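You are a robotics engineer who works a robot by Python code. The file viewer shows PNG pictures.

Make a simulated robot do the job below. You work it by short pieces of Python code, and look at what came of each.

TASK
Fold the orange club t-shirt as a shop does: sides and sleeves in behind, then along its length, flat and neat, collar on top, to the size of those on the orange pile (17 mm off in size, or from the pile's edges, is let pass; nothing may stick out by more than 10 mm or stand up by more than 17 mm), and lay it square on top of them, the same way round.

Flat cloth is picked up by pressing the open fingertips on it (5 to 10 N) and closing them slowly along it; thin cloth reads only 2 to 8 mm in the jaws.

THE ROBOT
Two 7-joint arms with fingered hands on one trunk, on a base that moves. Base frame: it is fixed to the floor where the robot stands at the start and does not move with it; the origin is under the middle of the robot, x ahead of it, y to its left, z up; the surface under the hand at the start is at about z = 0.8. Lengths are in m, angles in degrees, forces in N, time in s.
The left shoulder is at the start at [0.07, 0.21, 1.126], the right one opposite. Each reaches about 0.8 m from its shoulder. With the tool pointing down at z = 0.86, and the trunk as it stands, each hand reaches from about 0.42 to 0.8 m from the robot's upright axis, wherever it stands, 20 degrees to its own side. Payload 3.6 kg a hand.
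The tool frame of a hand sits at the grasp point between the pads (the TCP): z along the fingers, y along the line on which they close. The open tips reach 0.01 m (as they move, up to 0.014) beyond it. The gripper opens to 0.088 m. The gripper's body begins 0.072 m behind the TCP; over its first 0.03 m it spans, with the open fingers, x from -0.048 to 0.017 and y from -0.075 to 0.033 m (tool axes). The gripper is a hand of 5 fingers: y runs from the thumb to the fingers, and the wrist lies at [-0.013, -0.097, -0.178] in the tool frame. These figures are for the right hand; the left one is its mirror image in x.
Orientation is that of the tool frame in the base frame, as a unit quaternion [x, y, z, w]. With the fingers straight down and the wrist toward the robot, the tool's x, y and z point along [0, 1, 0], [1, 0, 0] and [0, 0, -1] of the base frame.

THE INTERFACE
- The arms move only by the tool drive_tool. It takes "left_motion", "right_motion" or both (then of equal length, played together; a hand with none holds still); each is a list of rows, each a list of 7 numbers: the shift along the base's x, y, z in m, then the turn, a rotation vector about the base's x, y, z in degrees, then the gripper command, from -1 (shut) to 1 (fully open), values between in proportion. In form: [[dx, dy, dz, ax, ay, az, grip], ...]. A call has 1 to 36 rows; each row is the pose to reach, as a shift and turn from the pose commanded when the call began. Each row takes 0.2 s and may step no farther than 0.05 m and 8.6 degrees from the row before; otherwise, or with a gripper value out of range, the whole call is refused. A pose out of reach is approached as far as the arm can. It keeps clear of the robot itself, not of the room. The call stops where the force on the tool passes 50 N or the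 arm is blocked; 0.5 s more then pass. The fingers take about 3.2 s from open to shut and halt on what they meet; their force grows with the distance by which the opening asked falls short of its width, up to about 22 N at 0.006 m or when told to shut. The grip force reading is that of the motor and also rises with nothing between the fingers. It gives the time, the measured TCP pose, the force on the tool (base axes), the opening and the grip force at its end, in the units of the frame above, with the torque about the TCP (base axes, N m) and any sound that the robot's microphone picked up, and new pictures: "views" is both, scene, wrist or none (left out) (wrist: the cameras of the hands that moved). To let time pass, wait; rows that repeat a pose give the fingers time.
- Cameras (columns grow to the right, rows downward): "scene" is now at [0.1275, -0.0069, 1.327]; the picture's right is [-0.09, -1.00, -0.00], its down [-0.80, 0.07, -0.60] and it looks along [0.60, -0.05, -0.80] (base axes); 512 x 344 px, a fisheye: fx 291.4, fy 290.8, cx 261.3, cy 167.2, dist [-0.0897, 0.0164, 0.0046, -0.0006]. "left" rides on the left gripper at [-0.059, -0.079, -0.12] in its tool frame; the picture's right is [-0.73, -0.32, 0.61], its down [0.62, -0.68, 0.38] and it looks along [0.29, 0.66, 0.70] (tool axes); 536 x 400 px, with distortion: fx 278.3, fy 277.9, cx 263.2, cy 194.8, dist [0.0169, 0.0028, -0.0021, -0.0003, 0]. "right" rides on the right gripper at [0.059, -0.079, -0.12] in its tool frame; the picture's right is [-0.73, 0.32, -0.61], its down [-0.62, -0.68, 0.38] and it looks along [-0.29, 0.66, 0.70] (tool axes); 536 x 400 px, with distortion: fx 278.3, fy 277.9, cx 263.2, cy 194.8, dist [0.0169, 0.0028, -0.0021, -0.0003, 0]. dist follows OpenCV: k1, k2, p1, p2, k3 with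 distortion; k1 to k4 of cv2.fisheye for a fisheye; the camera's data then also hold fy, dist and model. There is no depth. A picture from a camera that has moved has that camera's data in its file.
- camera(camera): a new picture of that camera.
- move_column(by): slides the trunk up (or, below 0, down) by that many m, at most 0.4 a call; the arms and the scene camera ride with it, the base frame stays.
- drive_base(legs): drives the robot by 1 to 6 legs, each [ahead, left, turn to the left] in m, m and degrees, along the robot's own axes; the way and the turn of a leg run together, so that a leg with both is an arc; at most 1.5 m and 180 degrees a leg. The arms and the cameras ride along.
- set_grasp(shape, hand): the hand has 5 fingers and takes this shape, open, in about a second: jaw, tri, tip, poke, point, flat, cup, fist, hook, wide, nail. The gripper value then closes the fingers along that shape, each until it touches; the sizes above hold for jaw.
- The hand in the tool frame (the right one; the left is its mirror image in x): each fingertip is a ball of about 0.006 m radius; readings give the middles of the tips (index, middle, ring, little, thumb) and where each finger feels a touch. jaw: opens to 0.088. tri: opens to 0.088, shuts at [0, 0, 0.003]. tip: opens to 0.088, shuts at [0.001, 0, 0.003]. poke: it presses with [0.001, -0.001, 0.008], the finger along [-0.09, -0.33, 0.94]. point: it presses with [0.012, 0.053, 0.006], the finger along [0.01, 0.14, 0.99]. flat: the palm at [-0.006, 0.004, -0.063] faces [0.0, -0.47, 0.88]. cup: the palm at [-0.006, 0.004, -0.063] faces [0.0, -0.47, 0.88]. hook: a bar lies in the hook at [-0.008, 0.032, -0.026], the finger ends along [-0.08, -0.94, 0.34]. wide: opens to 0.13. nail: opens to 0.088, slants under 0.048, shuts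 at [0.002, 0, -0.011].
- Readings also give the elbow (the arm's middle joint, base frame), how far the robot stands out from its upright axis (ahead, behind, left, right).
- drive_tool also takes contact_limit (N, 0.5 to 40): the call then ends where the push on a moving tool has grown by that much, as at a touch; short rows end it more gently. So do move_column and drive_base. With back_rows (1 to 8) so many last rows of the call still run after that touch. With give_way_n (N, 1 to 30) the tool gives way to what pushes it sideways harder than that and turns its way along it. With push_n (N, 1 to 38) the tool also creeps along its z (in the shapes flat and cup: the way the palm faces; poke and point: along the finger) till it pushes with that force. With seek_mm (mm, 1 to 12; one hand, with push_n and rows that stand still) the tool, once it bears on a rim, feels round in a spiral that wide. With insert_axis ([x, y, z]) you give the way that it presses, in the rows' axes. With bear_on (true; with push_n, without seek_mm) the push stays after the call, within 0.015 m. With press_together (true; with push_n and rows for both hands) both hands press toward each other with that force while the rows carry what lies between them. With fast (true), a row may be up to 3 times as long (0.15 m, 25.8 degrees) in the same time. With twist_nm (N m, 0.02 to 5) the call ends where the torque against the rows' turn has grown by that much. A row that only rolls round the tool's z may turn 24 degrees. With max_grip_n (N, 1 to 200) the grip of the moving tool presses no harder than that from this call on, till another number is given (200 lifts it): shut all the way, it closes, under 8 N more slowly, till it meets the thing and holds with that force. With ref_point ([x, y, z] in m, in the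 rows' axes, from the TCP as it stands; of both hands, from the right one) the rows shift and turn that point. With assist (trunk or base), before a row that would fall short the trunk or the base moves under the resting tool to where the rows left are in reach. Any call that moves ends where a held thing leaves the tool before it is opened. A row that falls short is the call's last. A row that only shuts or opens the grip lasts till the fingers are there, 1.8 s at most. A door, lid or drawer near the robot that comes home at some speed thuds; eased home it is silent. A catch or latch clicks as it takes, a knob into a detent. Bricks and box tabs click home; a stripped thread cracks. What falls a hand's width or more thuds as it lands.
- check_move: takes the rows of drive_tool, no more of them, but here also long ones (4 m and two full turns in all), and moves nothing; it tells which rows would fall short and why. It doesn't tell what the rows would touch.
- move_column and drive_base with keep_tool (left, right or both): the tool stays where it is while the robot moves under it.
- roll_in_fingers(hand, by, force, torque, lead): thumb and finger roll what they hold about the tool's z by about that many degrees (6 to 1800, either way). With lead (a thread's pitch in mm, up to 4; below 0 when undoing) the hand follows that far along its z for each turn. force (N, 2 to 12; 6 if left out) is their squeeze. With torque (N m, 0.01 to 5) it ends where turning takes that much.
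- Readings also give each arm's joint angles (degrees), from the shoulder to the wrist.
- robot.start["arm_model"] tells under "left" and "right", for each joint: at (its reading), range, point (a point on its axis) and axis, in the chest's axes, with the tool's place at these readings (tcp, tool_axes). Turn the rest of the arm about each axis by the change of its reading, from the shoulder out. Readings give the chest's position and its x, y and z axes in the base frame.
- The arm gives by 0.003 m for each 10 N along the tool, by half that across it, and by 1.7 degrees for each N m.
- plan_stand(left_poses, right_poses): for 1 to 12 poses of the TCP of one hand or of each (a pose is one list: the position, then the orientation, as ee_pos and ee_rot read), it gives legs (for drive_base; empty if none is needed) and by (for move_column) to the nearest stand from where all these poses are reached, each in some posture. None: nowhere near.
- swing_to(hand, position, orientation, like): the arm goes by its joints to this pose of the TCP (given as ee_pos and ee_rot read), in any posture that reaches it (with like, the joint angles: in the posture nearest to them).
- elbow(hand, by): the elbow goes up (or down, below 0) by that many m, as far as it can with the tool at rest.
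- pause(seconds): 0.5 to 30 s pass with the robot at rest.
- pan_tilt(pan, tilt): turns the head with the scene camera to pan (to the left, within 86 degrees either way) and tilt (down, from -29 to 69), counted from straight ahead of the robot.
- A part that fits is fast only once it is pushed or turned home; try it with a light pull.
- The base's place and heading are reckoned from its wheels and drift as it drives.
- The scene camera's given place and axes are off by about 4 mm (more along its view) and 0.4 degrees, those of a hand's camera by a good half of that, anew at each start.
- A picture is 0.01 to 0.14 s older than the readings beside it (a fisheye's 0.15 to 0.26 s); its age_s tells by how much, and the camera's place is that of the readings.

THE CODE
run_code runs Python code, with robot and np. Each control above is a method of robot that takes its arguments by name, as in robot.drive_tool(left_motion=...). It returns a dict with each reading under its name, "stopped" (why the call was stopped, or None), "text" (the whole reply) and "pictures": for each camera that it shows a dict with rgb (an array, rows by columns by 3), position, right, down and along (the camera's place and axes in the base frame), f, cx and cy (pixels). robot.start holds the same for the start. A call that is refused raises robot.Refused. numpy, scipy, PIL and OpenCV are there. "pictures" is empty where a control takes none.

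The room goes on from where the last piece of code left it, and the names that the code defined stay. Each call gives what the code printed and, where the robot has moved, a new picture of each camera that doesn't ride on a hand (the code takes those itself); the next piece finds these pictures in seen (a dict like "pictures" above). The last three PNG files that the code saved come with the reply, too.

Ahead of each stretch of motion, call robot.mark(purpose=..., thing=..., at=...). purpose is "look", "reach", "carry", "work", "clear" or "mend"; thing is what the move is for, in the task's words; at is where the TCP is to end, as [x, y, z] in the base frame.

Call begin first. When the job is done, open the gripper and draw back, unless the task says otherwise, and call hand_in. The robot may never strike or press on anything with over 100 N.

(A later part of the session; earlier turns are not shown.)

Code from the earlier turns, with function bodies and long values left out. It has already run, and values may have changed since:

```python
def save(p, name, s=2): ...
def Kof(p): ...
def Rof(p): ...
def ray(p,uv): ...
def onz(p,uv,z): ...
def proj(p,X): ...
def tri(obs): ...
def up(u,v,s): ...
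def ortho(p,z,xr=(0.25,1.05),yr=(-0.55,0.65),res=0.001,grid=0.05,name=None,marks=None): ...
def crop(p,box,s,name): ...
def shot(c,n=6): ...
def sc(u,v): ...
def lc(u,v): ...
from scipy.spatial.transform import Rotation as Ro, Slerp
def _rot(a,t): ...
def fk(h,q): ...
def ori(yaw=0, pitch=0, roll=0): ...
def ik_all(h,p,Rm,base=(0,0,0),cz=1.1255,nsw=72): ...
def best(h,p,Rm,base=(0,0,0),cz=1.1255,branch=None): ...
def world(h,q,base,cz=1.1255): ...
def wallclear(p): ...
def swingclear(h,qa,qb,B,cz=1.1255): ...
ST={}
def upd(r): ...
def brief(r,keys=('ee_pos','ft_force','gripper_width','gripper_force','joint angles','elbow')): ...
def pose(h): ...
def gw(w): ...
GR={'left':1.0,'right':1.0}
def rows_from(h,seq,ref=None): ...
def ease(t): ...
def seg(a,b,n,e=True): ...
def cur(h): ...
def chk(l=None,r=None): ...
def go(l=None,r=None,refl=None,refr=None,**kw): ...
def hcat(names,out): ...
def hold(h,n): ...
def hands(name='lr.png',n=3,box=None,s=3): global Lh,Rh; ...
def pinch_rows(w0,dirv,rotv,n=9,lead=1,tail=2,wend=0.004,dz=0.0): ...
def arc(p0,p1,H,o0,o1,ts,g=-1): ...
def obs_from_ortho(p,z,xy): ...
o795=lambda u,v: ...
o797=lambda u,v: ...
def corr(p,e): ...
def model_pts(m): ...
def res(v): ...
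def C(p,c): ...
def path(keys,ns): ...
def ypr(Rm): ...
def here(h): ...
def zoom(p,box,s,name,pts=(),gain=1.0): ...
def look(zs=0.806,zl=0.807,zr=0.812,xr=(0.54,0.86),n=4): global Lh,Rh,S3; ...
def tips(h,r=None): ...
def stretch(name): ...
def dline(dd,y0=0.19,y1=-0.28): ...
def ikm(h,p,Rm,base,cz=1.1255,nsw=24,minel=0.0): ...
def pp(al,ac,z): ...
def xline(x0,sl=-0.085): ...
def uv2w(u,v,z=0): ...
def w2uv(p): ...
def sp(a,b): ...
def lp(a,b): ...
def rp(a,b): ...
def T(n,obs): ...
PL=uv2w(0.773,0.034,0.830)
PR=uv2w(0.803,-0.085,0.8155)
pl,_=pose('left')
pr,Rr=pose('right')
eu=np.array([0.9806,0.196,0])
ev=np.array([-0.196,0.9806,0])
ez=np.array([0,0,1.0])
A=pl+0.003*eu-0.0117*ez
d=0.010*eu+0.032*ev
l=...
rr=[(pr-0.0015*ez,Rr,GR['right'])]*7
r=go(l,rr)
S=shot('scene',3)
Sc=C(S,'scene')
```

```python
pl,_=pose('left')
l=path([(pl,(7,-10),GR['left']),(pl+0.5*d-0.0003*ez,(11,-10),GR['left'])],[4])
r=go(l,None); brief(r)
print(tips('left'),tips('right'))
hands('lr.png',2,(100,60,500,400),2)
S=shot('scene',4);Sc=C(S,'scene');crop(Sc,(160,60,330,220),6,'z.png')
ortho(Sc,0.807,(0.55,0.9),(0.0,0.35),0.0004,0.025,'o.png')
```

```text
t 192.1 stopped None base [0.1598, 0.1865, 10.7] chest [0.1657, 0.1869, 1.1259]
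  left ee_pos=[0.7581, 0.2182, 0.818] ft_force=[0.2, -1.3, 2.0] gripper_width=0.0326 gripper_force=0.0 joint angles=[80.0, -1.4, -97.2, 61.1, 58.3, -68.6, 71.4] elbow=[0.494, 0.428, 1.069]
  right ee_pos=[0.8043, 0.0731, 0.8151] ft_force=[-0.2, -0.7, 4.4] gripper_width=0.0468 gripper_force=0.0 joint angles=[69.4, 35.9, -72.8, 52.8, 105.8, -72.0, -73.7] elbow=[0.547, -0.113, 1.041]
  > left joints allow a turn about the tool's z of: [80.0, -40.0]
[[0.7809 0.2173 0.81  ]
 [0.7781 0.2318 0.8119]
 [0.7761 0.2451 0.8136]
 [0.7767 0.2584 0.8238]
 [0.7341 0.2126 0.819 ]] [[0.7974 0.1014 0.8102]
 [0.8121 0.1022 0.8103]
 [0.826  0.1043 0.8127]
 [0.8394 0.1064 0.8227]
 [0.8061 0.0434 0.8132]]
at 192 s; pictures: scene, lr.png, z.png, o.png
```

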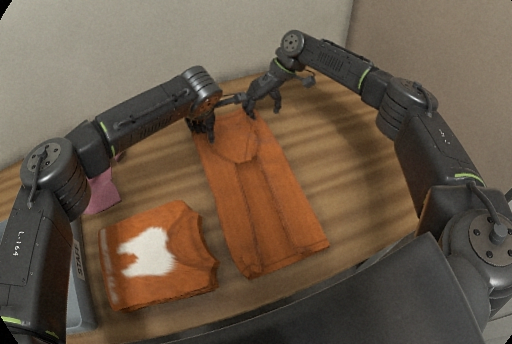

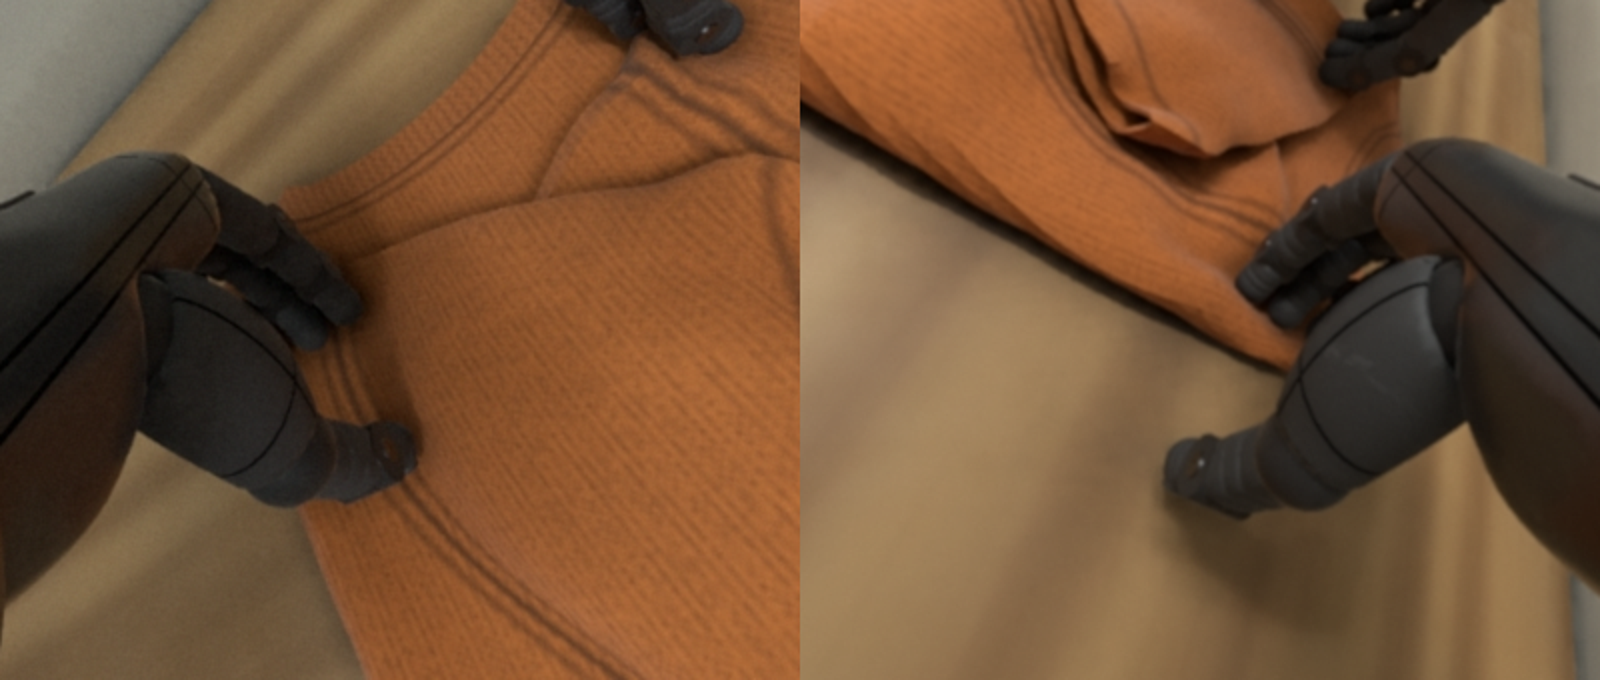

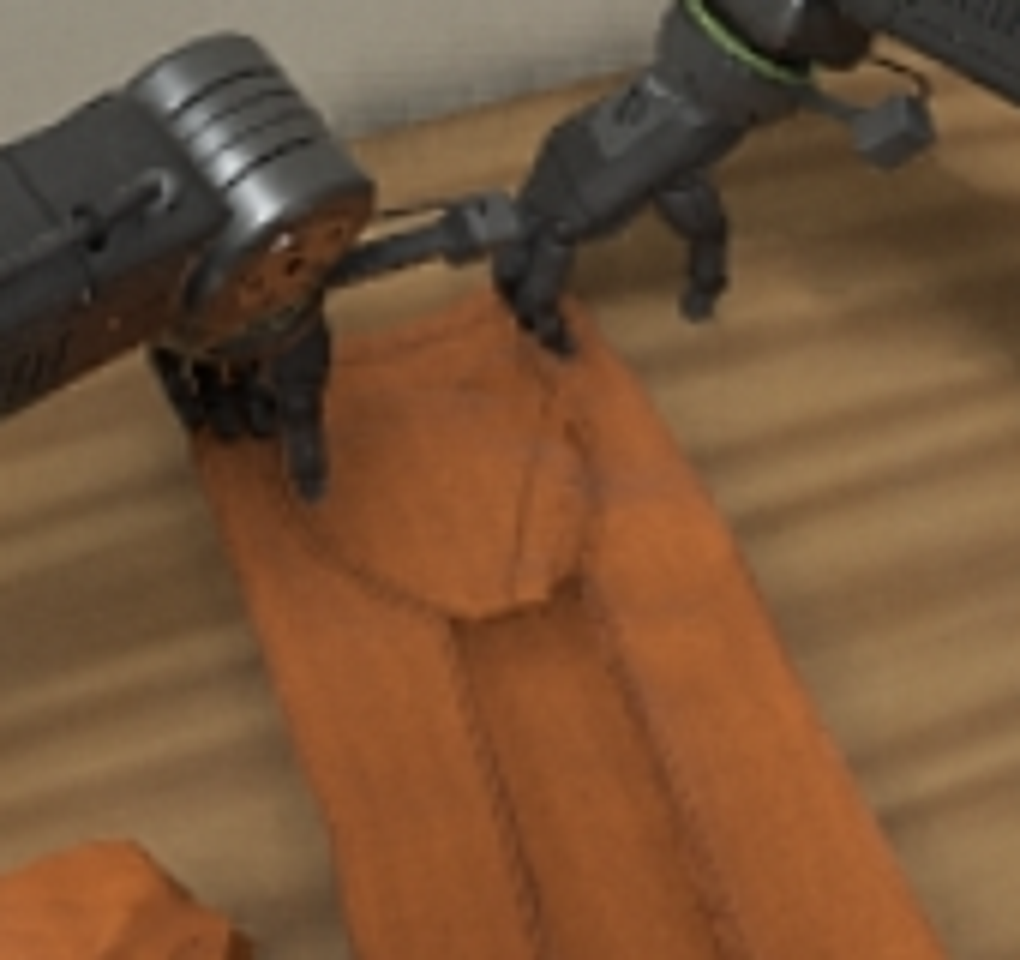

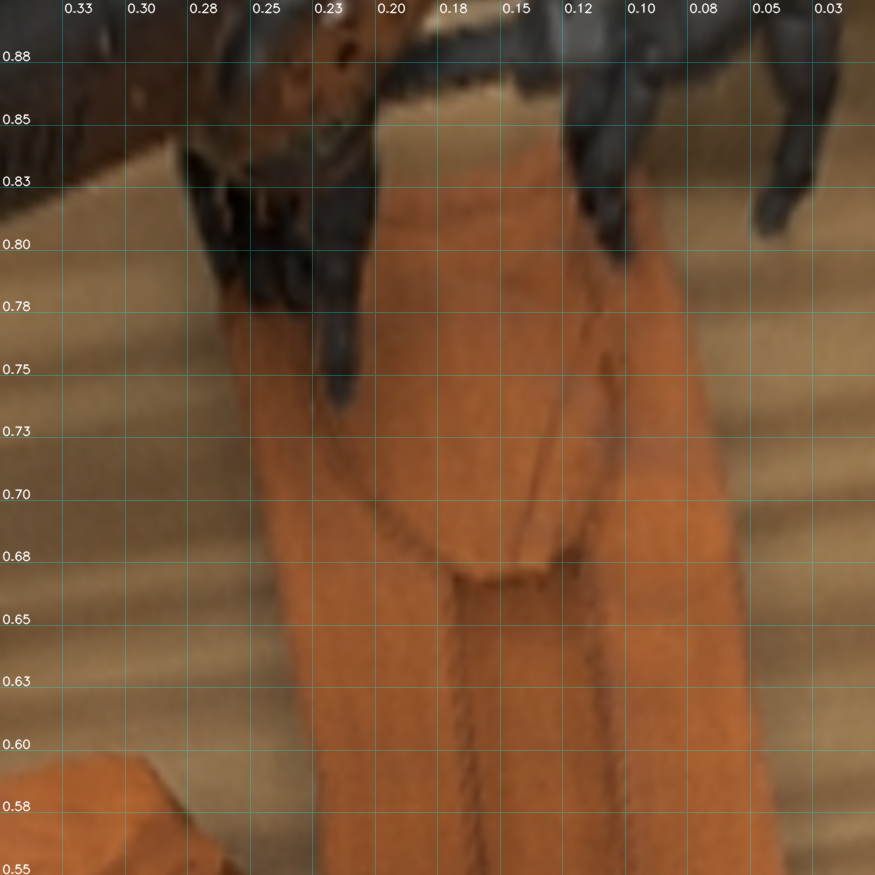

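```python
def base_uv(u,v,h): 
    p=uv2w(u,v,0);return (p[0],p[1],h)
for cz in (1.125,1.2):
  for bu in (0.02,0.05,0.08,0.11):
    for bv,hd in ((0.08,10),(0.12,10),(0.12,0),(0.12,-5)):
        b=base_uv(bu,bv,hd);out=[]
        for h,v,yw in (('left',0.074,10-25),('right',-0.04,10+25)):
            for (u,z,pt) in ((0.447,0.811,0),(0.53,0.93,-5)):
                m,q,e=ikm(h,uv2w(u,v,z),ori(yw,pt),b,cz)
                out.append('%4.0f'%m+(' w%.2f'%wallclear(e) if h=='right' and e is not None else ''))
        print(cz,bu,bv,hd,out)
```

```text
1.125 0.02 0.08 10 ['  20', '  27', '  24 w0.12', '  25 w0.14']
1.125 0.02 0.12 10 ['  21', '  26', '  23 w0.14', '  28 w0.16']
1.125 0.02 0.12 0 ['  15', '  25', '  31 w0.15', '  28 w0.19']
1.125 0.02 0.12 -5 ['  14', '  25', '  32 w0.16', '  33 w0.19']
1.125 0.05 0.08 10 ['  16', '  24', '  18 w0.11', '  23 w0.13']
1.125 0.05 0.12 10 ['  20', '  26', '  18 w0.13', '  27 w0.15']
1.125 0.05 0.12 0 ['  15', '  22', '  25 w0.13', '  26 w0.17']
1.125 0.05 0.12 -5 ['  11', '  23', '  29 w0.14', '  31 w0.18']
1.125 0.08 0.08 10 ['  17', '  22', '  13 w0.11', '  21 w0.12']
1.125 0.08 0.12 10 ['  15', '  27', '  12 w0.12', '  25 w0.14']
1.125 0.08 0.12 0 ['  11', '  19', '  19 w0.12', '  25 w0.16']
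1.125 0.08 0.12 -5 ['   9', '  19', '  23 w0.13', '  30 w0.17']
1.125 0.11 0.08 10 ['  11', '  22', '   8 w0.13', '  19 w0.11']
1.125 0.11 0.12 10 ['  14', '  28', '   7 w0.11', '  18 w0.13']
1.125 0.11 0.12 0 ['   8', '  19', '  13 w0.11', '  23 w0.13']
1.125 0.11 0.12 -5 ['   5', '  16', '  17 w0.13', '  28 w0.16']
1.2 0.02 0.08 10 ['  23', '  29', '  30 w0.13', '  29 w0.14']
1.2 0.02 0.12 10 ['  20', '  26', '  31 w0.15', '  33 w0.16']
1.2 0.02 0.12 0 ['  17', '  27', '  36 w0.16', '  31 w0.17']
1.2 0.02 0.12 -5 ['  16', '  24', '  37 w0.17', '  31 w0.19']
1.2 0.05 0.08 10 ['  18', '  26', '  26 w0.12', '  27 w0.13']
1.2 0.05 0.12 10 ['  18', '  23', '  27 w0.14', '  31 w0.15']
1.2 0.05 0.12 0 ['  12', '  24', '  34 w0.15', '  30 w0.16']
1.2 0.05 0.12 -5 ['  11', '  24', '  34 w0.16', '  30 w0.18']
1.2 0.08 0.08 10 ['  13', '  23', '  23 w0.12', '  25 w0.12']
1.2 0.08 0.12 10 ['  15', '  24', '  22 w0.13', '  27 w0.14']
1.2 0.08 0.12 0 ['  11', '  20', '  28 w0.13', '  28 w0.15']
1.2 0.08 0.12 -5 ['   9', '  20', '  32 w0.14', '  28 w0.17']
1.2 0.11 0.08 10 ['  11', '  20', '  18 w0.11', '  22 w0.12']
1.2 0.11 0.12 10 ['  10', '  24', '  17 w0.12', '  21 w0.13']
1.2 0.11 0.12 0 ['   5', '  16', '  23 w0.12', '  26 w0.14']
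1.2 0.11 0.12 -5 ['   4', '  15', '  27 w0.13', '  26 w0.16']
at 192 s; pictures: none, as the robot has not moved
```

```python
pl,_=pose('left');pr,_=pose('right')
W0=0.035
EL=uv2w(0.585,0.076+0.03,0.875);ER=uv2w(0.585,-0.040+0.03,0.875)
l=path([(pl,(11,-10),GR['left']),(pl+0.022*ez,(10,-10),GR['left']),(uv2w(0.72,0.085,0.878),(2,-6),gw(W0)),(EL,(-15,0),gw(W0))],[3,5,7])
rr=path([(pr,(93,-4),GR['right']),(pr,(93,-4),GR['right']),(pr+0.022*ez,(91,-4),GR['right']),(uv2w(0.72,-0.06,0.878),(66,-2),gw(0.04)),(ER,(35,0),gw(W0))],[1,2,5,7])
print(chk(l,rr))
for k in range(0,15,2):
    ml,ql,el=ikm('left',l[k][0],l[k][1],(0.165,0.1875,10.7));m,q,e=ikm('right',rr[k][0],rr[k][1],(0.165,0.1875,10.7));print(k,round(ml),round(m),np.round(q),round(wallclear(e),3))
```

```text
every row is in reach
left fingertips at the last pose, as now bent (base frame): [[0.574, 0.208, 0.871], [0.577, 0.222, 0.872], [0.581, 0.235, 0.875], [0.586, 0.247, 0.885], [0.53, 0.225, 0.872]]
right fingertips at the last pose, as now bent (base frame): [[0.597, 0.126, 0.869], [0.605, 0.115, 0.87], [0.614, 0.104, 0.873], [0.622, 0.094, 0.883], [0.551, 0.088, 0.87]]
0 18 21 [  87.   34. -114.   51.  141.  -60.  -84.] 0.261
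2 19 22 [  90.   36. -115.   55.  140.  -59.  -79.] 0.252
4 22 30 [  96.   43. -117.   71.  134.  -51.  -65.] 0.22
6 23 31 [ 86.  56. -96.  92. 105. -50. -31.] 0.174
8 24 35 [ 84.  62. -95. 107.  88. -46.  -6.] 0.154
10 23 32 [ 82.  66. -94. 120.  71. -47.  18.] 0.143
12 22 20 [ 78.  68. -91. 132.  55. -54.  40.] 0.137
14 20 10 [ 105.   63. -125.  142.   40.  -55.   72.] 0.147
at 192 s; pictures: scene
```

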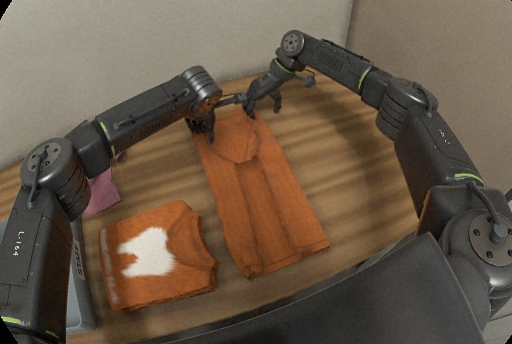

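```python
EL=uv2w(0.60,0.076+0.025,0.868);ER=uv2w(0.60,-0.040+0.025,0.868)
l=path([(pl,(11,-10),GR['left']),(pl+0.022*ez,(10,-10),GR['left']),(uv2w(0.725,0.085,0.872),(2,-6),gw(W0)),(EL,(-15,0),gw(W0))],[3,5,6])
rr=path([(pr,(93,-4),GR['right']),(pr,(93,-4),GR['right']),(pr+0.022*ez,(91,-4),GR['right']),(uv2w(0.725,-0.06,0.872),(66,-2),gw(0.04)),(ER,(35,0),gw(W0))],[1,2,5,6])
print(chk(l,rr))
robot.mark(purpose="reach",thing="orange club t-shirt",at=[float(x) for x in uv2w(0.46,-0.04,0.868)])
r=go(l,rr); brief(r)
S=shot('scene',3);Sc=C(S,'scene');crop(Sc,(160,60,330,220),6,'z.png')
hands('lr.png',2,(0,0,536,400),1.5)
```

```text
every row is in reach
left fingertips at the last pose, as now bent (base frame): [[0.589, 0.206, 0.864], [0.593, 0.22, 0.865], [0.597, 0.233, 0.868], [0.602, 0.245, 0.878], [0.545, 0.223, 0.865]]
right fingertips at the last pose, as now bent (base frame): [[0.612, 0.124, 0.862], [0.62, 0.113, 0.863], [0.629, 0.102, 0.866], [0.638, 0.092, 0.876], [0.567, 0.086, 0.863]]
t 195.4 stopped None base [0.1598, 0.1865, 10.7] chest [0.1654, 0.1871, 1.1237]
  left ee_pos=[0.5688, 0.2172, 0.8683] ft_force=[0.1, 0.4, 0.0] gripper_width=0.0342 gripper_force=0.0 joint angles=[94.1, 18.4, -109.4, 124.4, 43.4, -71.0, 93.5] elbow=[0.472, 0.533, 1.136]
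  right ee_pos=[0.5915, 0.1027, 0.8662] ft_force=[-0.5, -0.2, 0.6] gripper_width=0.0348 gripper_force=0.1 joint angles=[62.4, 66.9, -78.6, 139.3, 43.5, -65.1, 53.9] elbow=[0.452, -0.247, 1.061]
  > left joints allow a turn about the tool's z of: [50.0, -100.0]
  > right joints allow a turn about the tool's z of: [20.0, -210.0]
at 195 s; pictures: scene, z.png, lr.png
```

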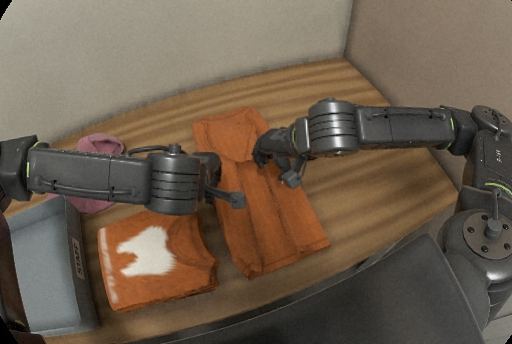

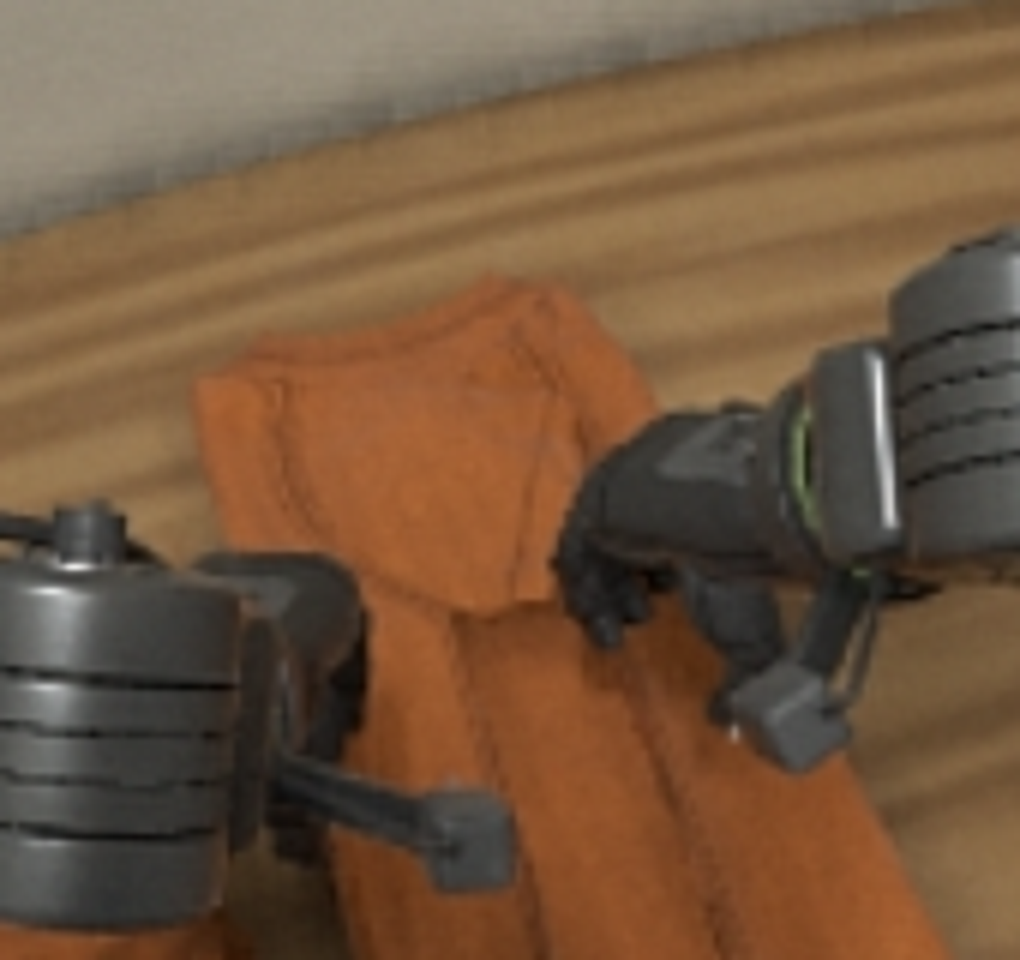

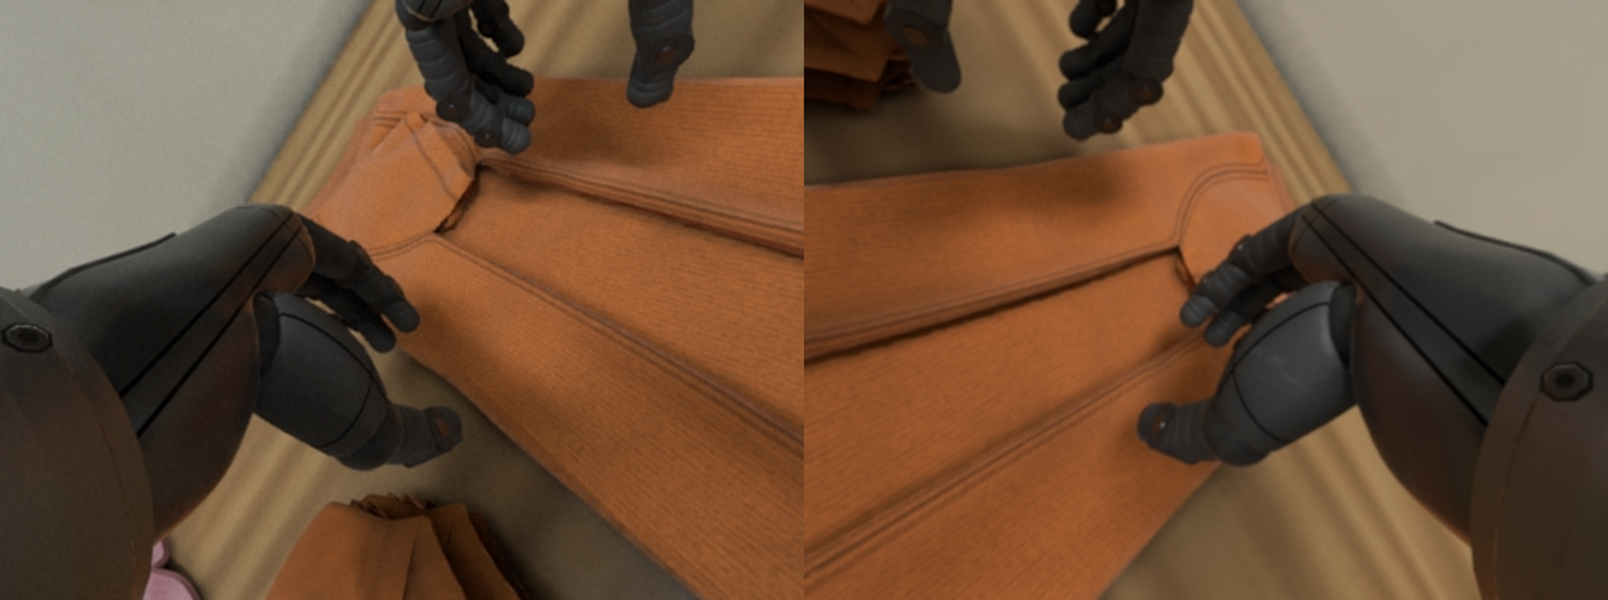

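```python
S=shot('scene',6);Sc=C(S,'scene');SH0=Sc
def sp(a,b): return (160+(a+0.5)/6-0.5,60+(b+0.5)/6-0.5)
for n,q,z in (('l corner',(195,380),0.81),('l tip',(258,340),0.804),('neck',(370,322),0.804),('r tip',(487,276),0.804),('r corner',(558,283),0.81),('l edge',(226,540),0.806),('r edge',(655,400),0.808)):
    P=np.ravel(onz(Sc,sp(*q),z));print(n,np.round(P,4),np.round(w2uv(P),4))
robot.mark(purpose="reach",thing="orange club t-shirt",at=[float(x) for x in uv2w(0.46,-0.04,0.868)])
r=upd(robot.drive_base(legs=[[-0.14,-0.027,0]])); brief(r)
S=shot('scene',6);Sc=C(S,'scene')
ortho(Sc,0.805,(0.35,0.9),(-0.05,0.55),0.0006,0.05,'o.png',marks=[[t] for t in tips('right')]+[[t] for t in tips('left')])
hands('lr.png',4,(0,0,536,400),1.5)
```

```text
l corner [0.8104 0.2581 0.81  ] [0.8453 0.0943]
l tip [0.8345 0.2304 0.804 ] [0.8634 0.0624]
neck [0.8344 0.1812 0.804 ] [0.8537 0.0141]
r tip [0.8526 0.1273 0.804 ] [ 0.861  -0.0423]
r corner [0.8353 0.0985 0.81  ] [ 0.8384 -0.0672]
l edge [0.7237 0.2497 0.806 ] [0.7586 0.103 ]
r edge [0.7605 0.0717 0.808 ] [ 0.7598 -0.0787]
t 197.5 stopped None base [0.0294, 0.1359, 10.6] chest [0.0332, 0.1351, 1.1236]
  left ee_pos=[0.4362, 0.164, 0.8677] ft_force=[0.5, 0.5, 0.2] gripper_width=0.0342 gripper_force=0.0 joint angles=[94.1, 18.4, -109.4, 124.4, 43.5, -70.9, 93.4] elbow=[0.341, 0.48, 1.136]
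  right ee_pos=[0.459, 0.0498, 0.8663] ft_force=[0.3, -0.4, -0.4] gripper_width=0.0348 gripper_force=0.0 joint angles=[62.5, 66.7, -78.6, 139.2, 43.8, -65.2, 53.8] elbow=[0.319, -0.299, 1.061]
at 197 s; pictures: scene, o.png, lr.png
```

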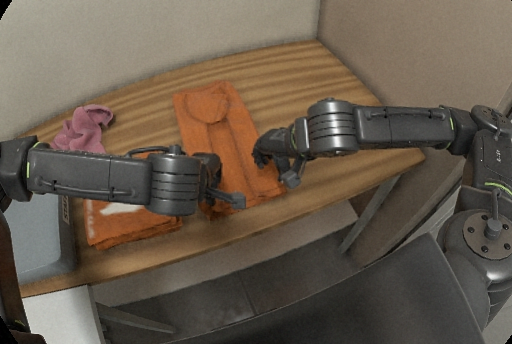

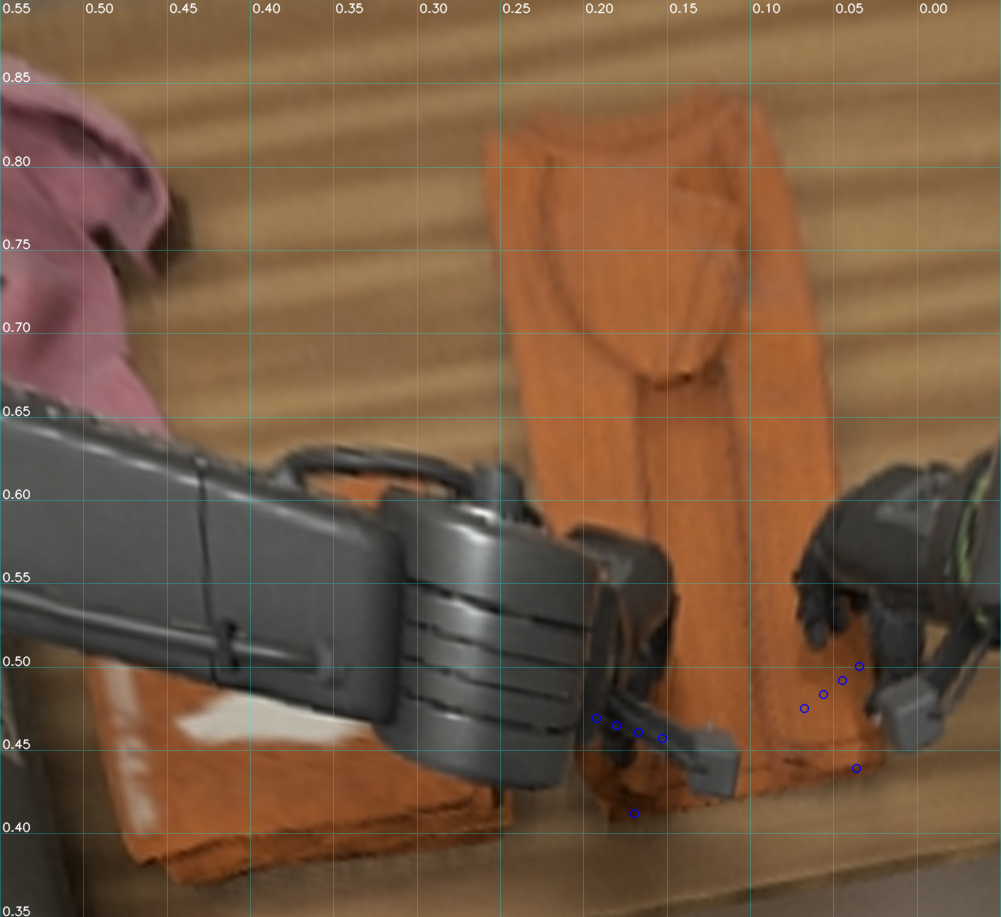

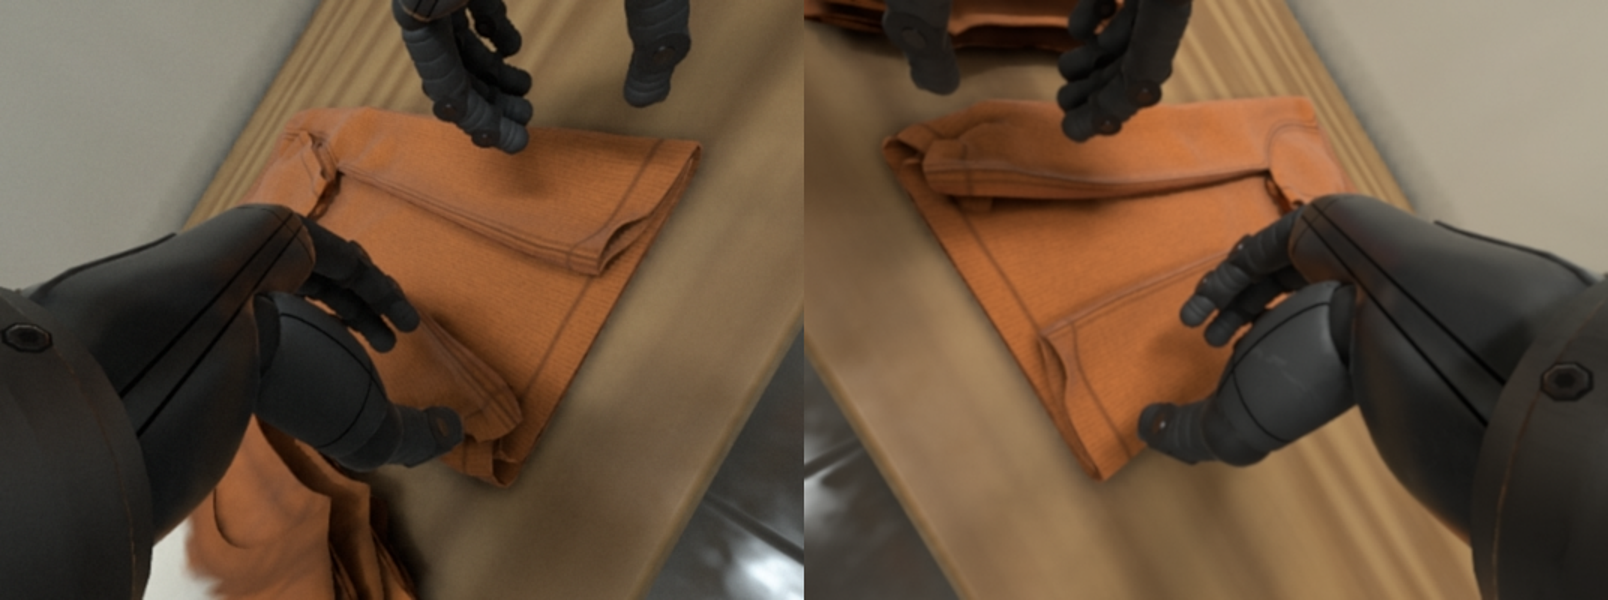

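```python
Lh=shot('left',8);Rh=shot('right',8);Lc=C(Lh,'left');Rc=C(Rh,'right')
zoom(Lh,(250,200,390,340),7,'zl.png',gain=1.3)
zoom(Rh,(40,50,200,190),6,'zr.png',gain=1.3)
def lq(a,b): return ((a+0.5)/1.5-0.5,(b+0.5)/1.5-0.5)
def rq(a,b): return ((a-804+0.5)/1.5-0.5,(b+0.5)/1.5-0.5)
T('hem right',[(Lc,lq(700,147)),(Rc,rq(1102,480))])
T('hem left',[(Lc,lq(506,487)),(Rc,rq(884,147))])
T('right flap tip',[(Lc,lq(599,273)),(Rc,rq(1038,336))])
T('left flap tip',[(Lc,lq(522,417)),(Rc,rq(937,194))])
a=ortho(Lc,0.806,(0.38,0.58),(-0.01,0.24),0.0004,0.025,'lo.png')
```

```text
hem right [0.4377 0.0222 0.8115] uv [ 0.4336 -0.064 ] [0.0001, 0.0001]
hem left [0.4044 0.1827 0.8118] uv [0.4324 0.0999] [0.0004, 0.0004]
right flap tip [0.4334 0.0886 0.8143] uv [0.4424 0.0019] [0.0001, 0.0001]
left flap tip [0.4146 0.1559 0.8196] uv [0.4371 0.0716] [0.0007, 0.0007]
at 197 s; pictures: zl.png, zr.png, lo.png
```

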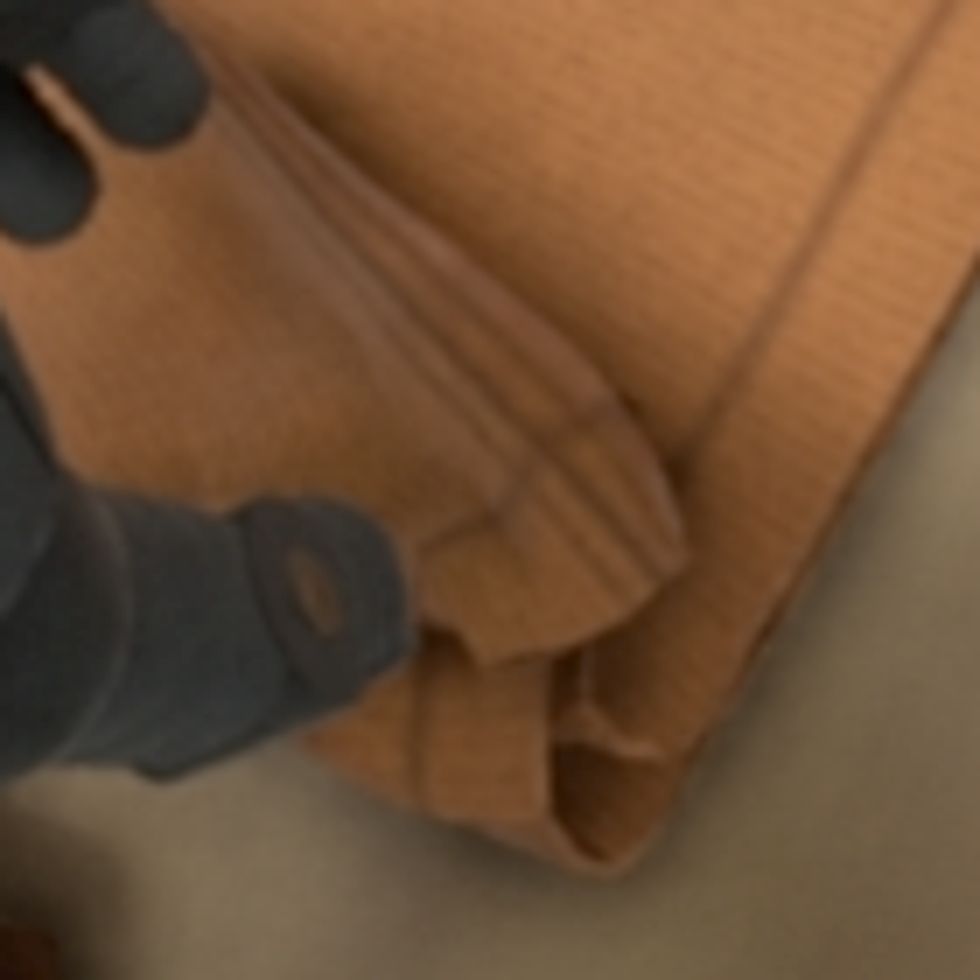

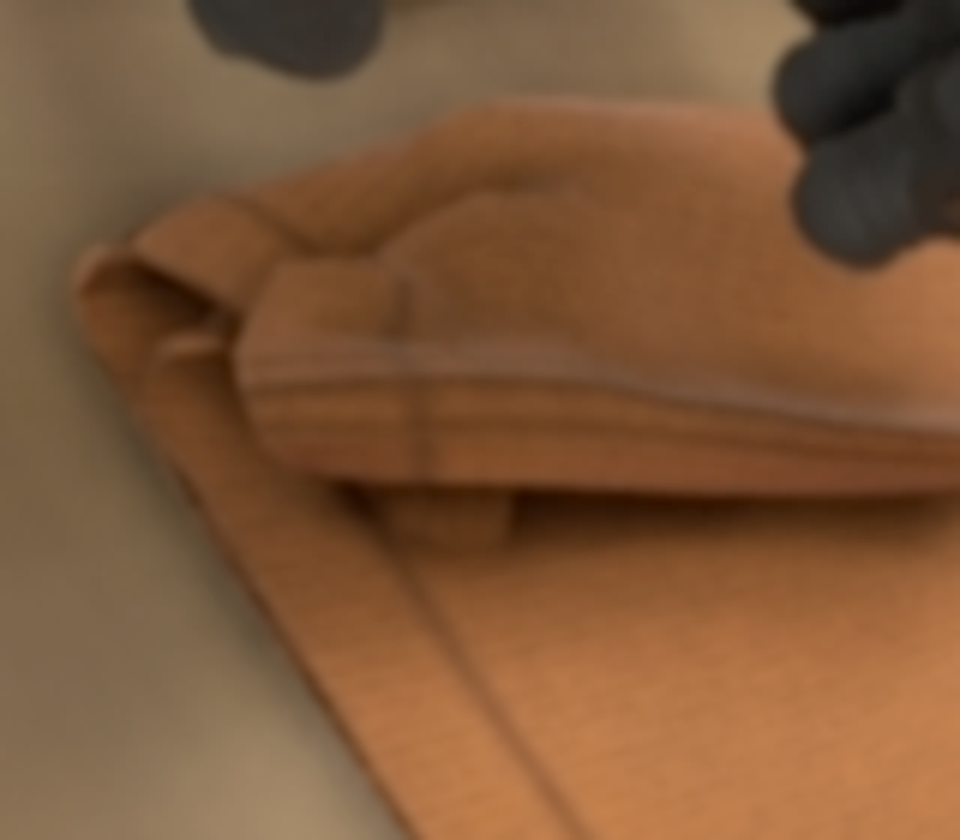

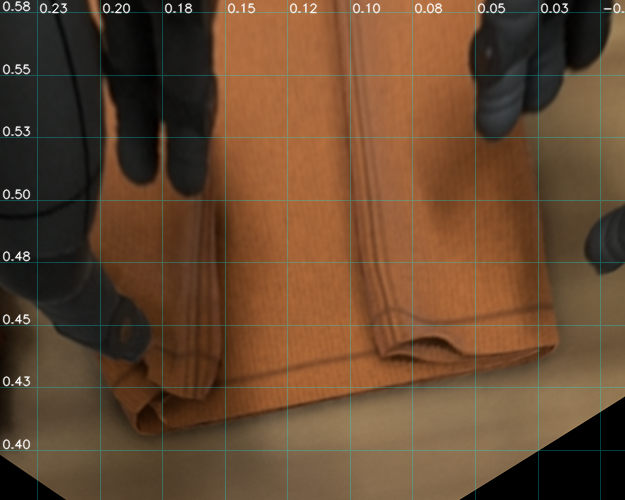

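```python
pl,_=pose('left');pr,_=pose('right')
W0=0.040
def tcp_for(h,fm,o,z):
    Rm=ori(*o);off=Rm@np.array([0.002 if h=='left' else -0.002,W0/2+0.0065,0.003])
    p=uv2w(fm[0],fm[1],z)-off;p[2]=z;return p
oL=(-3,9);oR=(39,6.5)
HL=tcp_for('left',(0.4685,0.078),oL,0.8150);HR=tcp_for('right',(0.4685,-0.027),oR,0.8140)
print(w2uv(HL),w2uv(HR))
l=path([(pl,(-15,0),GR['left']),(HL+0.022*ez,oL,gw(W0)),(HL,oL,gw(W0))],[4,3])
rr=path([(pr,(35,0),GR['right']),(HR+0.022*ez,oR,gw(W0)),(HR,oR,gw(W0))],[4,3])
print(chk(l,rr))
b=(0.0332,0.1351,10.6)
print(ikm('left',HL,ori(*oL),b),ikm('right',HR,ori(*oR),b))
```

```text
[0.44218525 0.08264363] [ 0.44395344 -0.03762459]
every row is in reach
left fingertips at the last pose, as now bent (base frame): [[0.44, 0.161, 0.816], [0.441, 0.175, 0.816], [0.442, 0.189, 0.819], [0.442, 0.202, 0.829], [0.394, 0.169, 0.808]]
right fingertips at the last pose, as now bent (base frame): [[0.458, 0.069, 0.814], [0.467, 0.058, 0.814], [0.476, 0.047, 0.816], [0.484, 0.037, 0.827], [0.424, 0.035, 0.808]]
(np.float64(7.384955403539607), array([ 112.7677714 ,   -9.96345998, -139.6150446 ,  125.73039637,
         33.84729224,  -67.33200865,  147.65614422]), array([0.35305259, 0.33600553, 1.22031159])) (np.float64(13.616763339114073), array([  90.29338193,   65.02884267, -126.99823112,  138.38323666,
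         13.71553478,  -46.71972747,   78.51703   ]), array([ 0.33548451, -0.29469205,  1.10851866]))
at 197 s; pictures: scene
```

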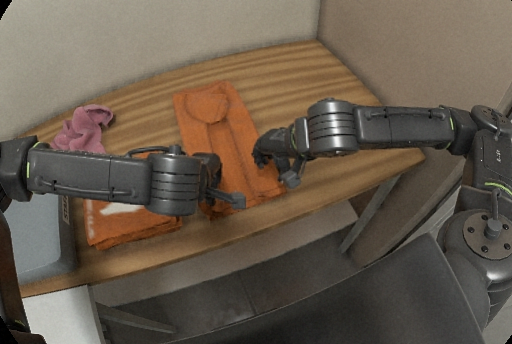

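```python
robot.mark(purpose="reach",thing="orange club t-shirt",at=[float(x) for x in HR])
r=go(l,rr); brief(r,('ee_pos','ft_force','wrist_torque','gripper_width','joint angles','elbow'))
print([np.round(w2uv(t),4).tolist()+[t[2]] for t in tips('left')]);print([np.round(w2uv(t),4).tolist()+[t[2]] for t in tips('right')])
hands('lr.png',3,(150,60,500,400),2.2)
```

```text
t 199.4 stopped None base [0.0294, 0.1359, 10.6] chest [0.0326, 0.1347, 1.1237]
  left ee_pos=[0.4166, 0.1678, 0.8153] ft_force=[0.2, 0.6, 1.2] wrist_torque=[-0.05, 0.08, -0.05] gripper_width=0.0392 joint angles=[96.1, 6.0, -126.6, 126.4, 28.6, -80.8, 126.1] elbow=[0.36, 0.42, 1.139]
  right ee_pos=[0.4422, 0.05, 0.8143] ft_force=[-0.5, 0.5, 1.1] wrist_torque=[-0.13, 0.01, -0.04] gripper_width=0.0388 joint angles=[50.9, 69.5, -83.2, 139.3, 21.8, -52.6, 58.1] elbow=[0.293, -0.311, 1.042]
  > left joints allow a turn about the tool's z of: [230.0, -50.0]
  > right joints allow a turn about the tool's z of: [30.0, -260.0]
[[0.4647, 0.0718, np.float64(0.8157)], [0.4688, 0.0851, np.float64(0.8166)], [0.4722, 0.0989, np.float64(0.8202)], [0.4755, 0.1113, np.float64(0.8299)], [0.4161, 0.0896, np.float64(0.8079)]]
[[0.4626, -0.0216, np.float64(0.814)], [0.4698, -0.034, np.float64(0.8145)], [0.4773, -0.0455, np.float64(0.8173)], [0.4836, -0.0571, np.float64(0.8271)], [0.4212, -0.0501, np.float64(0.8088)]]
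at 199 s; pictures: scene, lr.png
```

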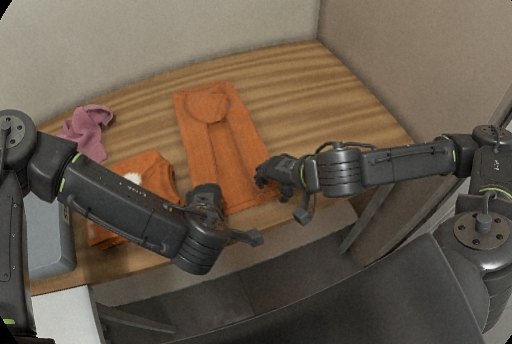

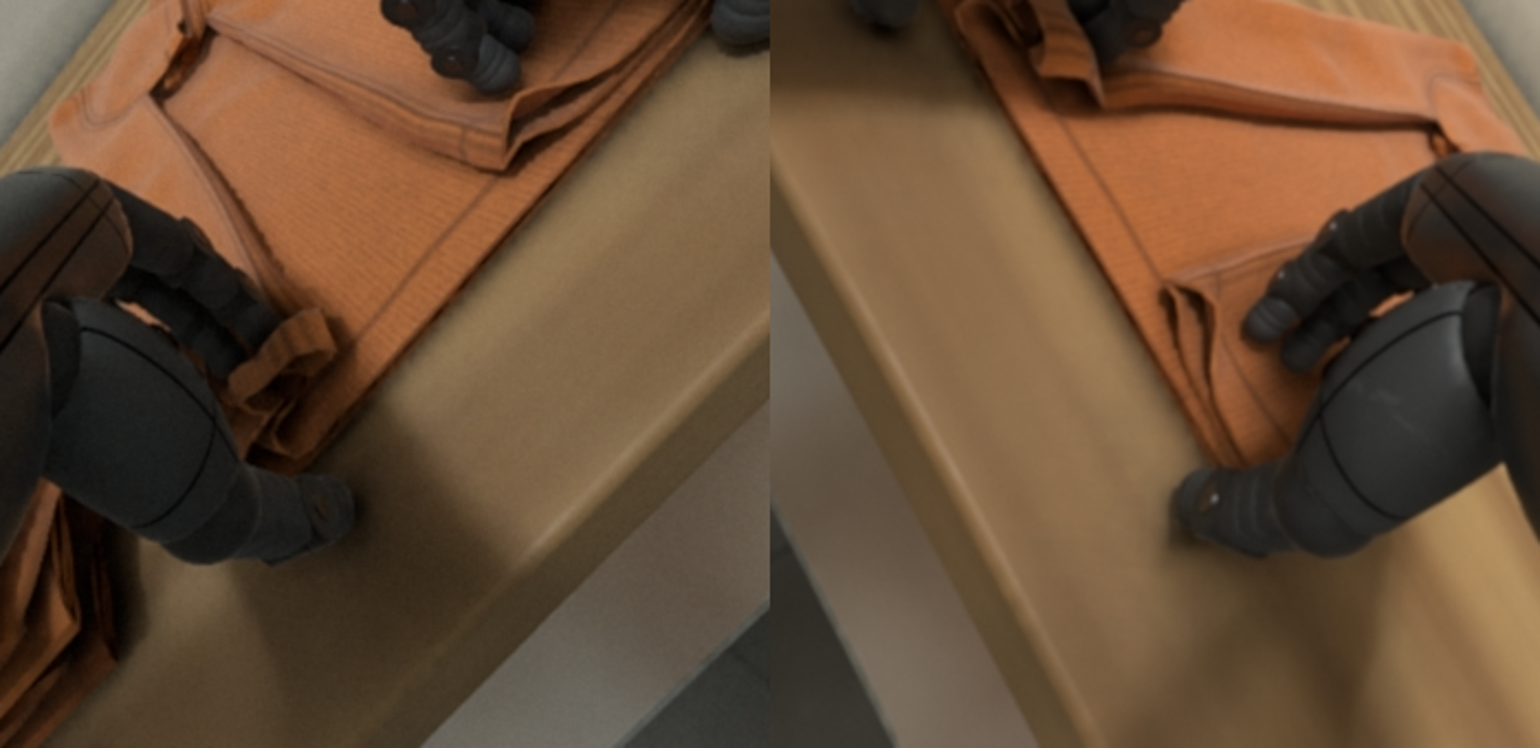

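```python
pl,_=pose('left');pr,_=pose('right')
tq0={h:np.array(ST[h+'_wrist_torque']) for h in ('left','right')};f0={h:np.array(ST[h+'_ft_force']) for h in ('left','right')}
robot.mark(purpose="work",thing="orange club t-shirt",at=[float(x) for x in HR])
l=[(pl-0.002*ez,ori(-3,8.5),GR['left'])]*3
rr=[(pr-0.003*ez,ori(39,5.3),GR['right'])]*3
r=go(l,rr,push_n=7); brief(r,('ee_pos','ft_force','wrist_torque','gripper_width'))
def share(h):
    p,Rm=pose(h);dt=np.array(ST[h+'_wrist_torque'])-tq0[h];F=np.array(ST[h+'_ft_force'])-f0[h]
    # centre of pressure along tool y
    y=Rm[:,1].copy();y[2]=0;y/=np.linalg.norm(y);ax=np.cross(y,ez)
    return round(float(dt@ax/max(F[2],0.5)),4),np.round(F,1)
print('cop (+ = fingers)',share('left'),share('right'))
print([np.round(w2uv(t),4).tolist()+[float(t[2])] for t in tips('left')]);print([np.round(w2uv(t),4).tolist()+[float(t[2])] for t in tips('right')])
hands('lr.png',2,(150,60,500,400),2.2)
```

```text
t 200.7 stopped None base [0.0294, 0.1359, 10.6] chest [0.0317, 0.1348, 1.1237]
  left ee_pos=[0.4164, 0.1673, 0.8139] ft_force=[-0.5, 0.7, 6.7] wrist_torque=[-0.05, 0.21, -0.06] gripper_width=0.0392
  right ee_pos=[0.4417, 0.0499, 0.8122] ft_force=[0.2, 0.0, 4.0] wrist_torque=[-0.04, 0.08, 0.02] gripper_width=0.0392
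  > left_touch: [-, -, -, -, [-0.0028, -0.0296, 0.0103]]
  > right_touch: [-, -, -, -, [0.0028, -0.0289, 0.0101]]
  > left joints allow a turn about the tool's z of: [230.0, -50.0]
  > right joints allow a turn about the tool's z of: [30.0, -250.0]
cop (+ = fingers) (-0.0236, array([-0.7,  0.1,  5.5])) (0.0009, array([ 0.7, -0.5,  2.9]))
[[0.4645, 0.0715, 0.8139], [0.4684, 0.0847, 0.8148], [0.4719, 0.0986, 0.8183], [0.4753, 0.111, 0.8278], [0.4162, 0.088, 0.8078]]
[[0.4637, -0.0211, 0.8116], [0.4704, -0.0332, 0.8115], [0.4769, -0.0455, 0.8145], [0.4834, -0.0571, 0.8242], [0.4207, -0.0495, 0.8076]]
at 201 s; pictures: scene, lr.png
```

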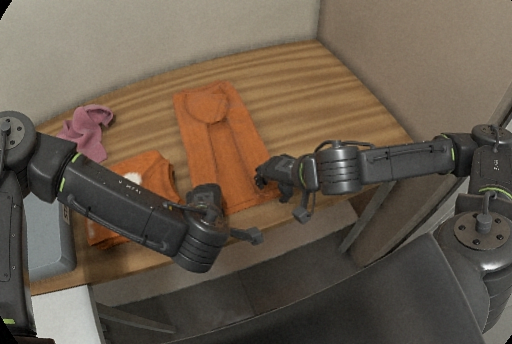

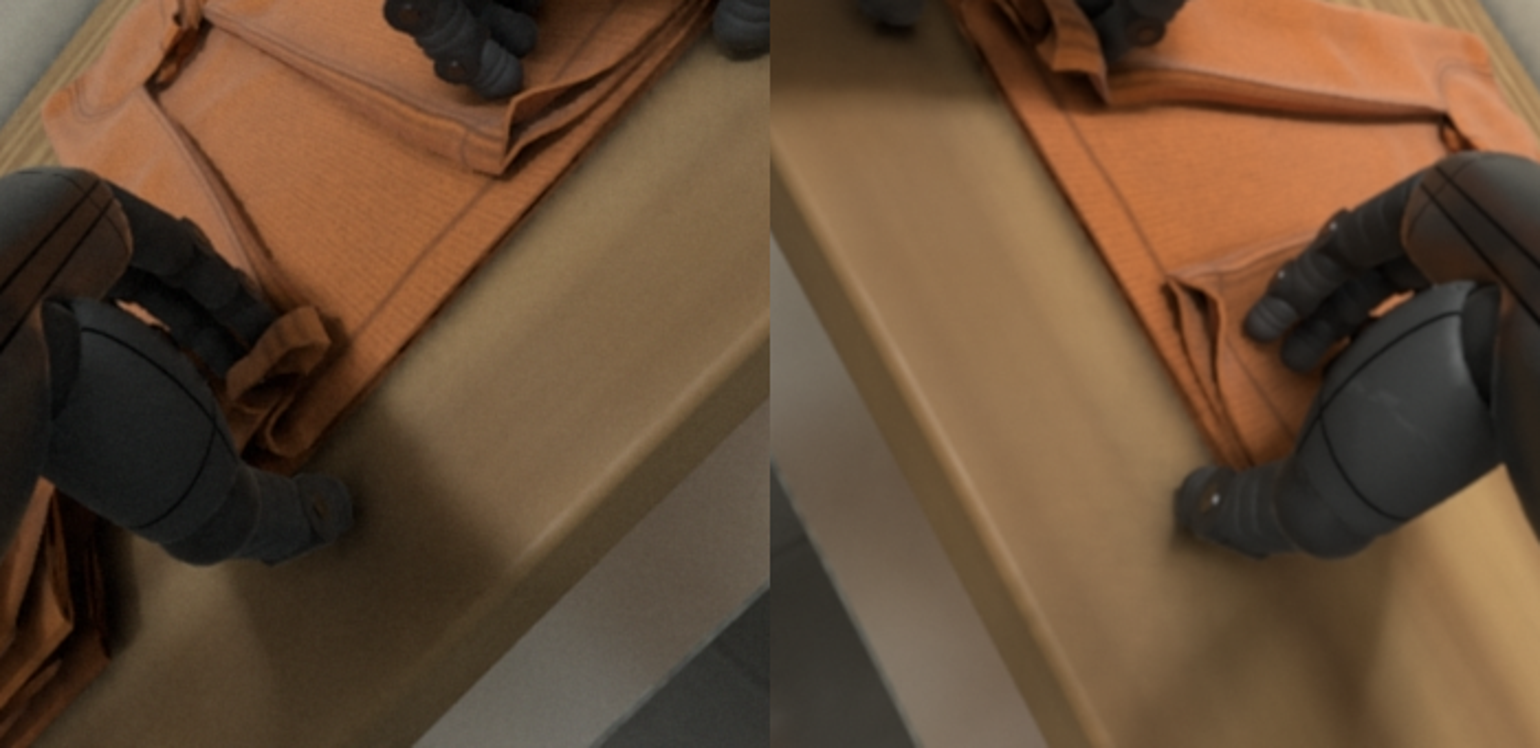

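```python
pl,_=pose('left');pr,_=pose('right')
l=[(pl-0.001*ez,ori(-3,6.0),GR['left'])]*3
rr=[(pr-0.001*ez,ori(39,4.0),GR['right'])]*3
r=go(l,rr,push_n=8); brief(r,('ee_pos','ft_force','wrist_torque','gripper_width'))
print('cop (+ = fingers)',share('left'),share('right'))
print([np.round(w2uv(t),4).tolist()+[float(t[2])] for t in tips('left')]);print([np.round(w2uv(t),4).tolist()+[float(t[2])] for t in tips('right')])
```

```text
t 202.0 stopped None base [0.0294, 0.1359, 10.6] chest [0.0314, 0.1349, 1.1238]
  left ee_pos=[0.4164, 0.1677, 0.813] ft_force=[0.6, 1.2, 9.3] wrist_torque=[-0.09, 0.28, -0.09] gripper_width=0.039
  right ee_pos=[0.4418, 0.0501, 0.8118] ft_force=[0.9, -0.5, 8.6] wrist_torque=[-0.09, 0.17, 0.07] gripper_width=0.0398
  > left_touch: [-, -, -, -, [-0.0036, -0.0291, 0.01]]
  > right_touch: [-, -, -, -, [0.003, -0.029, 0.0102]]
  > left joints allow a turn about the tool's z of: [220.0, -60.0]
  > right joints allow a turn about the tool's z of: [30.0, -240.0]
cop (+ = fingers) (-0.0244, array([0.4, 0.6, 8.1])) (-0.0133, array([ 1.4, -1. ,  7.5]))
[[0.4645, 0.0718, 0.8121], [0.4685, 0.085, 0.813], [0.4722, 0.0988, 0.8165], [0.476, 0.1111, 0.8261], [0.4162, 0.0895, 0.8073]]
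[[0.464, -0.0211, 0.8107], [0.4705, -0.0333, 0.8106], [0.477, -0.0456, 0.8136], [0.4835, -0.0571, 0.8234], [0.4206, -0.05, 0.8066]]
at 202 s; pictures: scene
```

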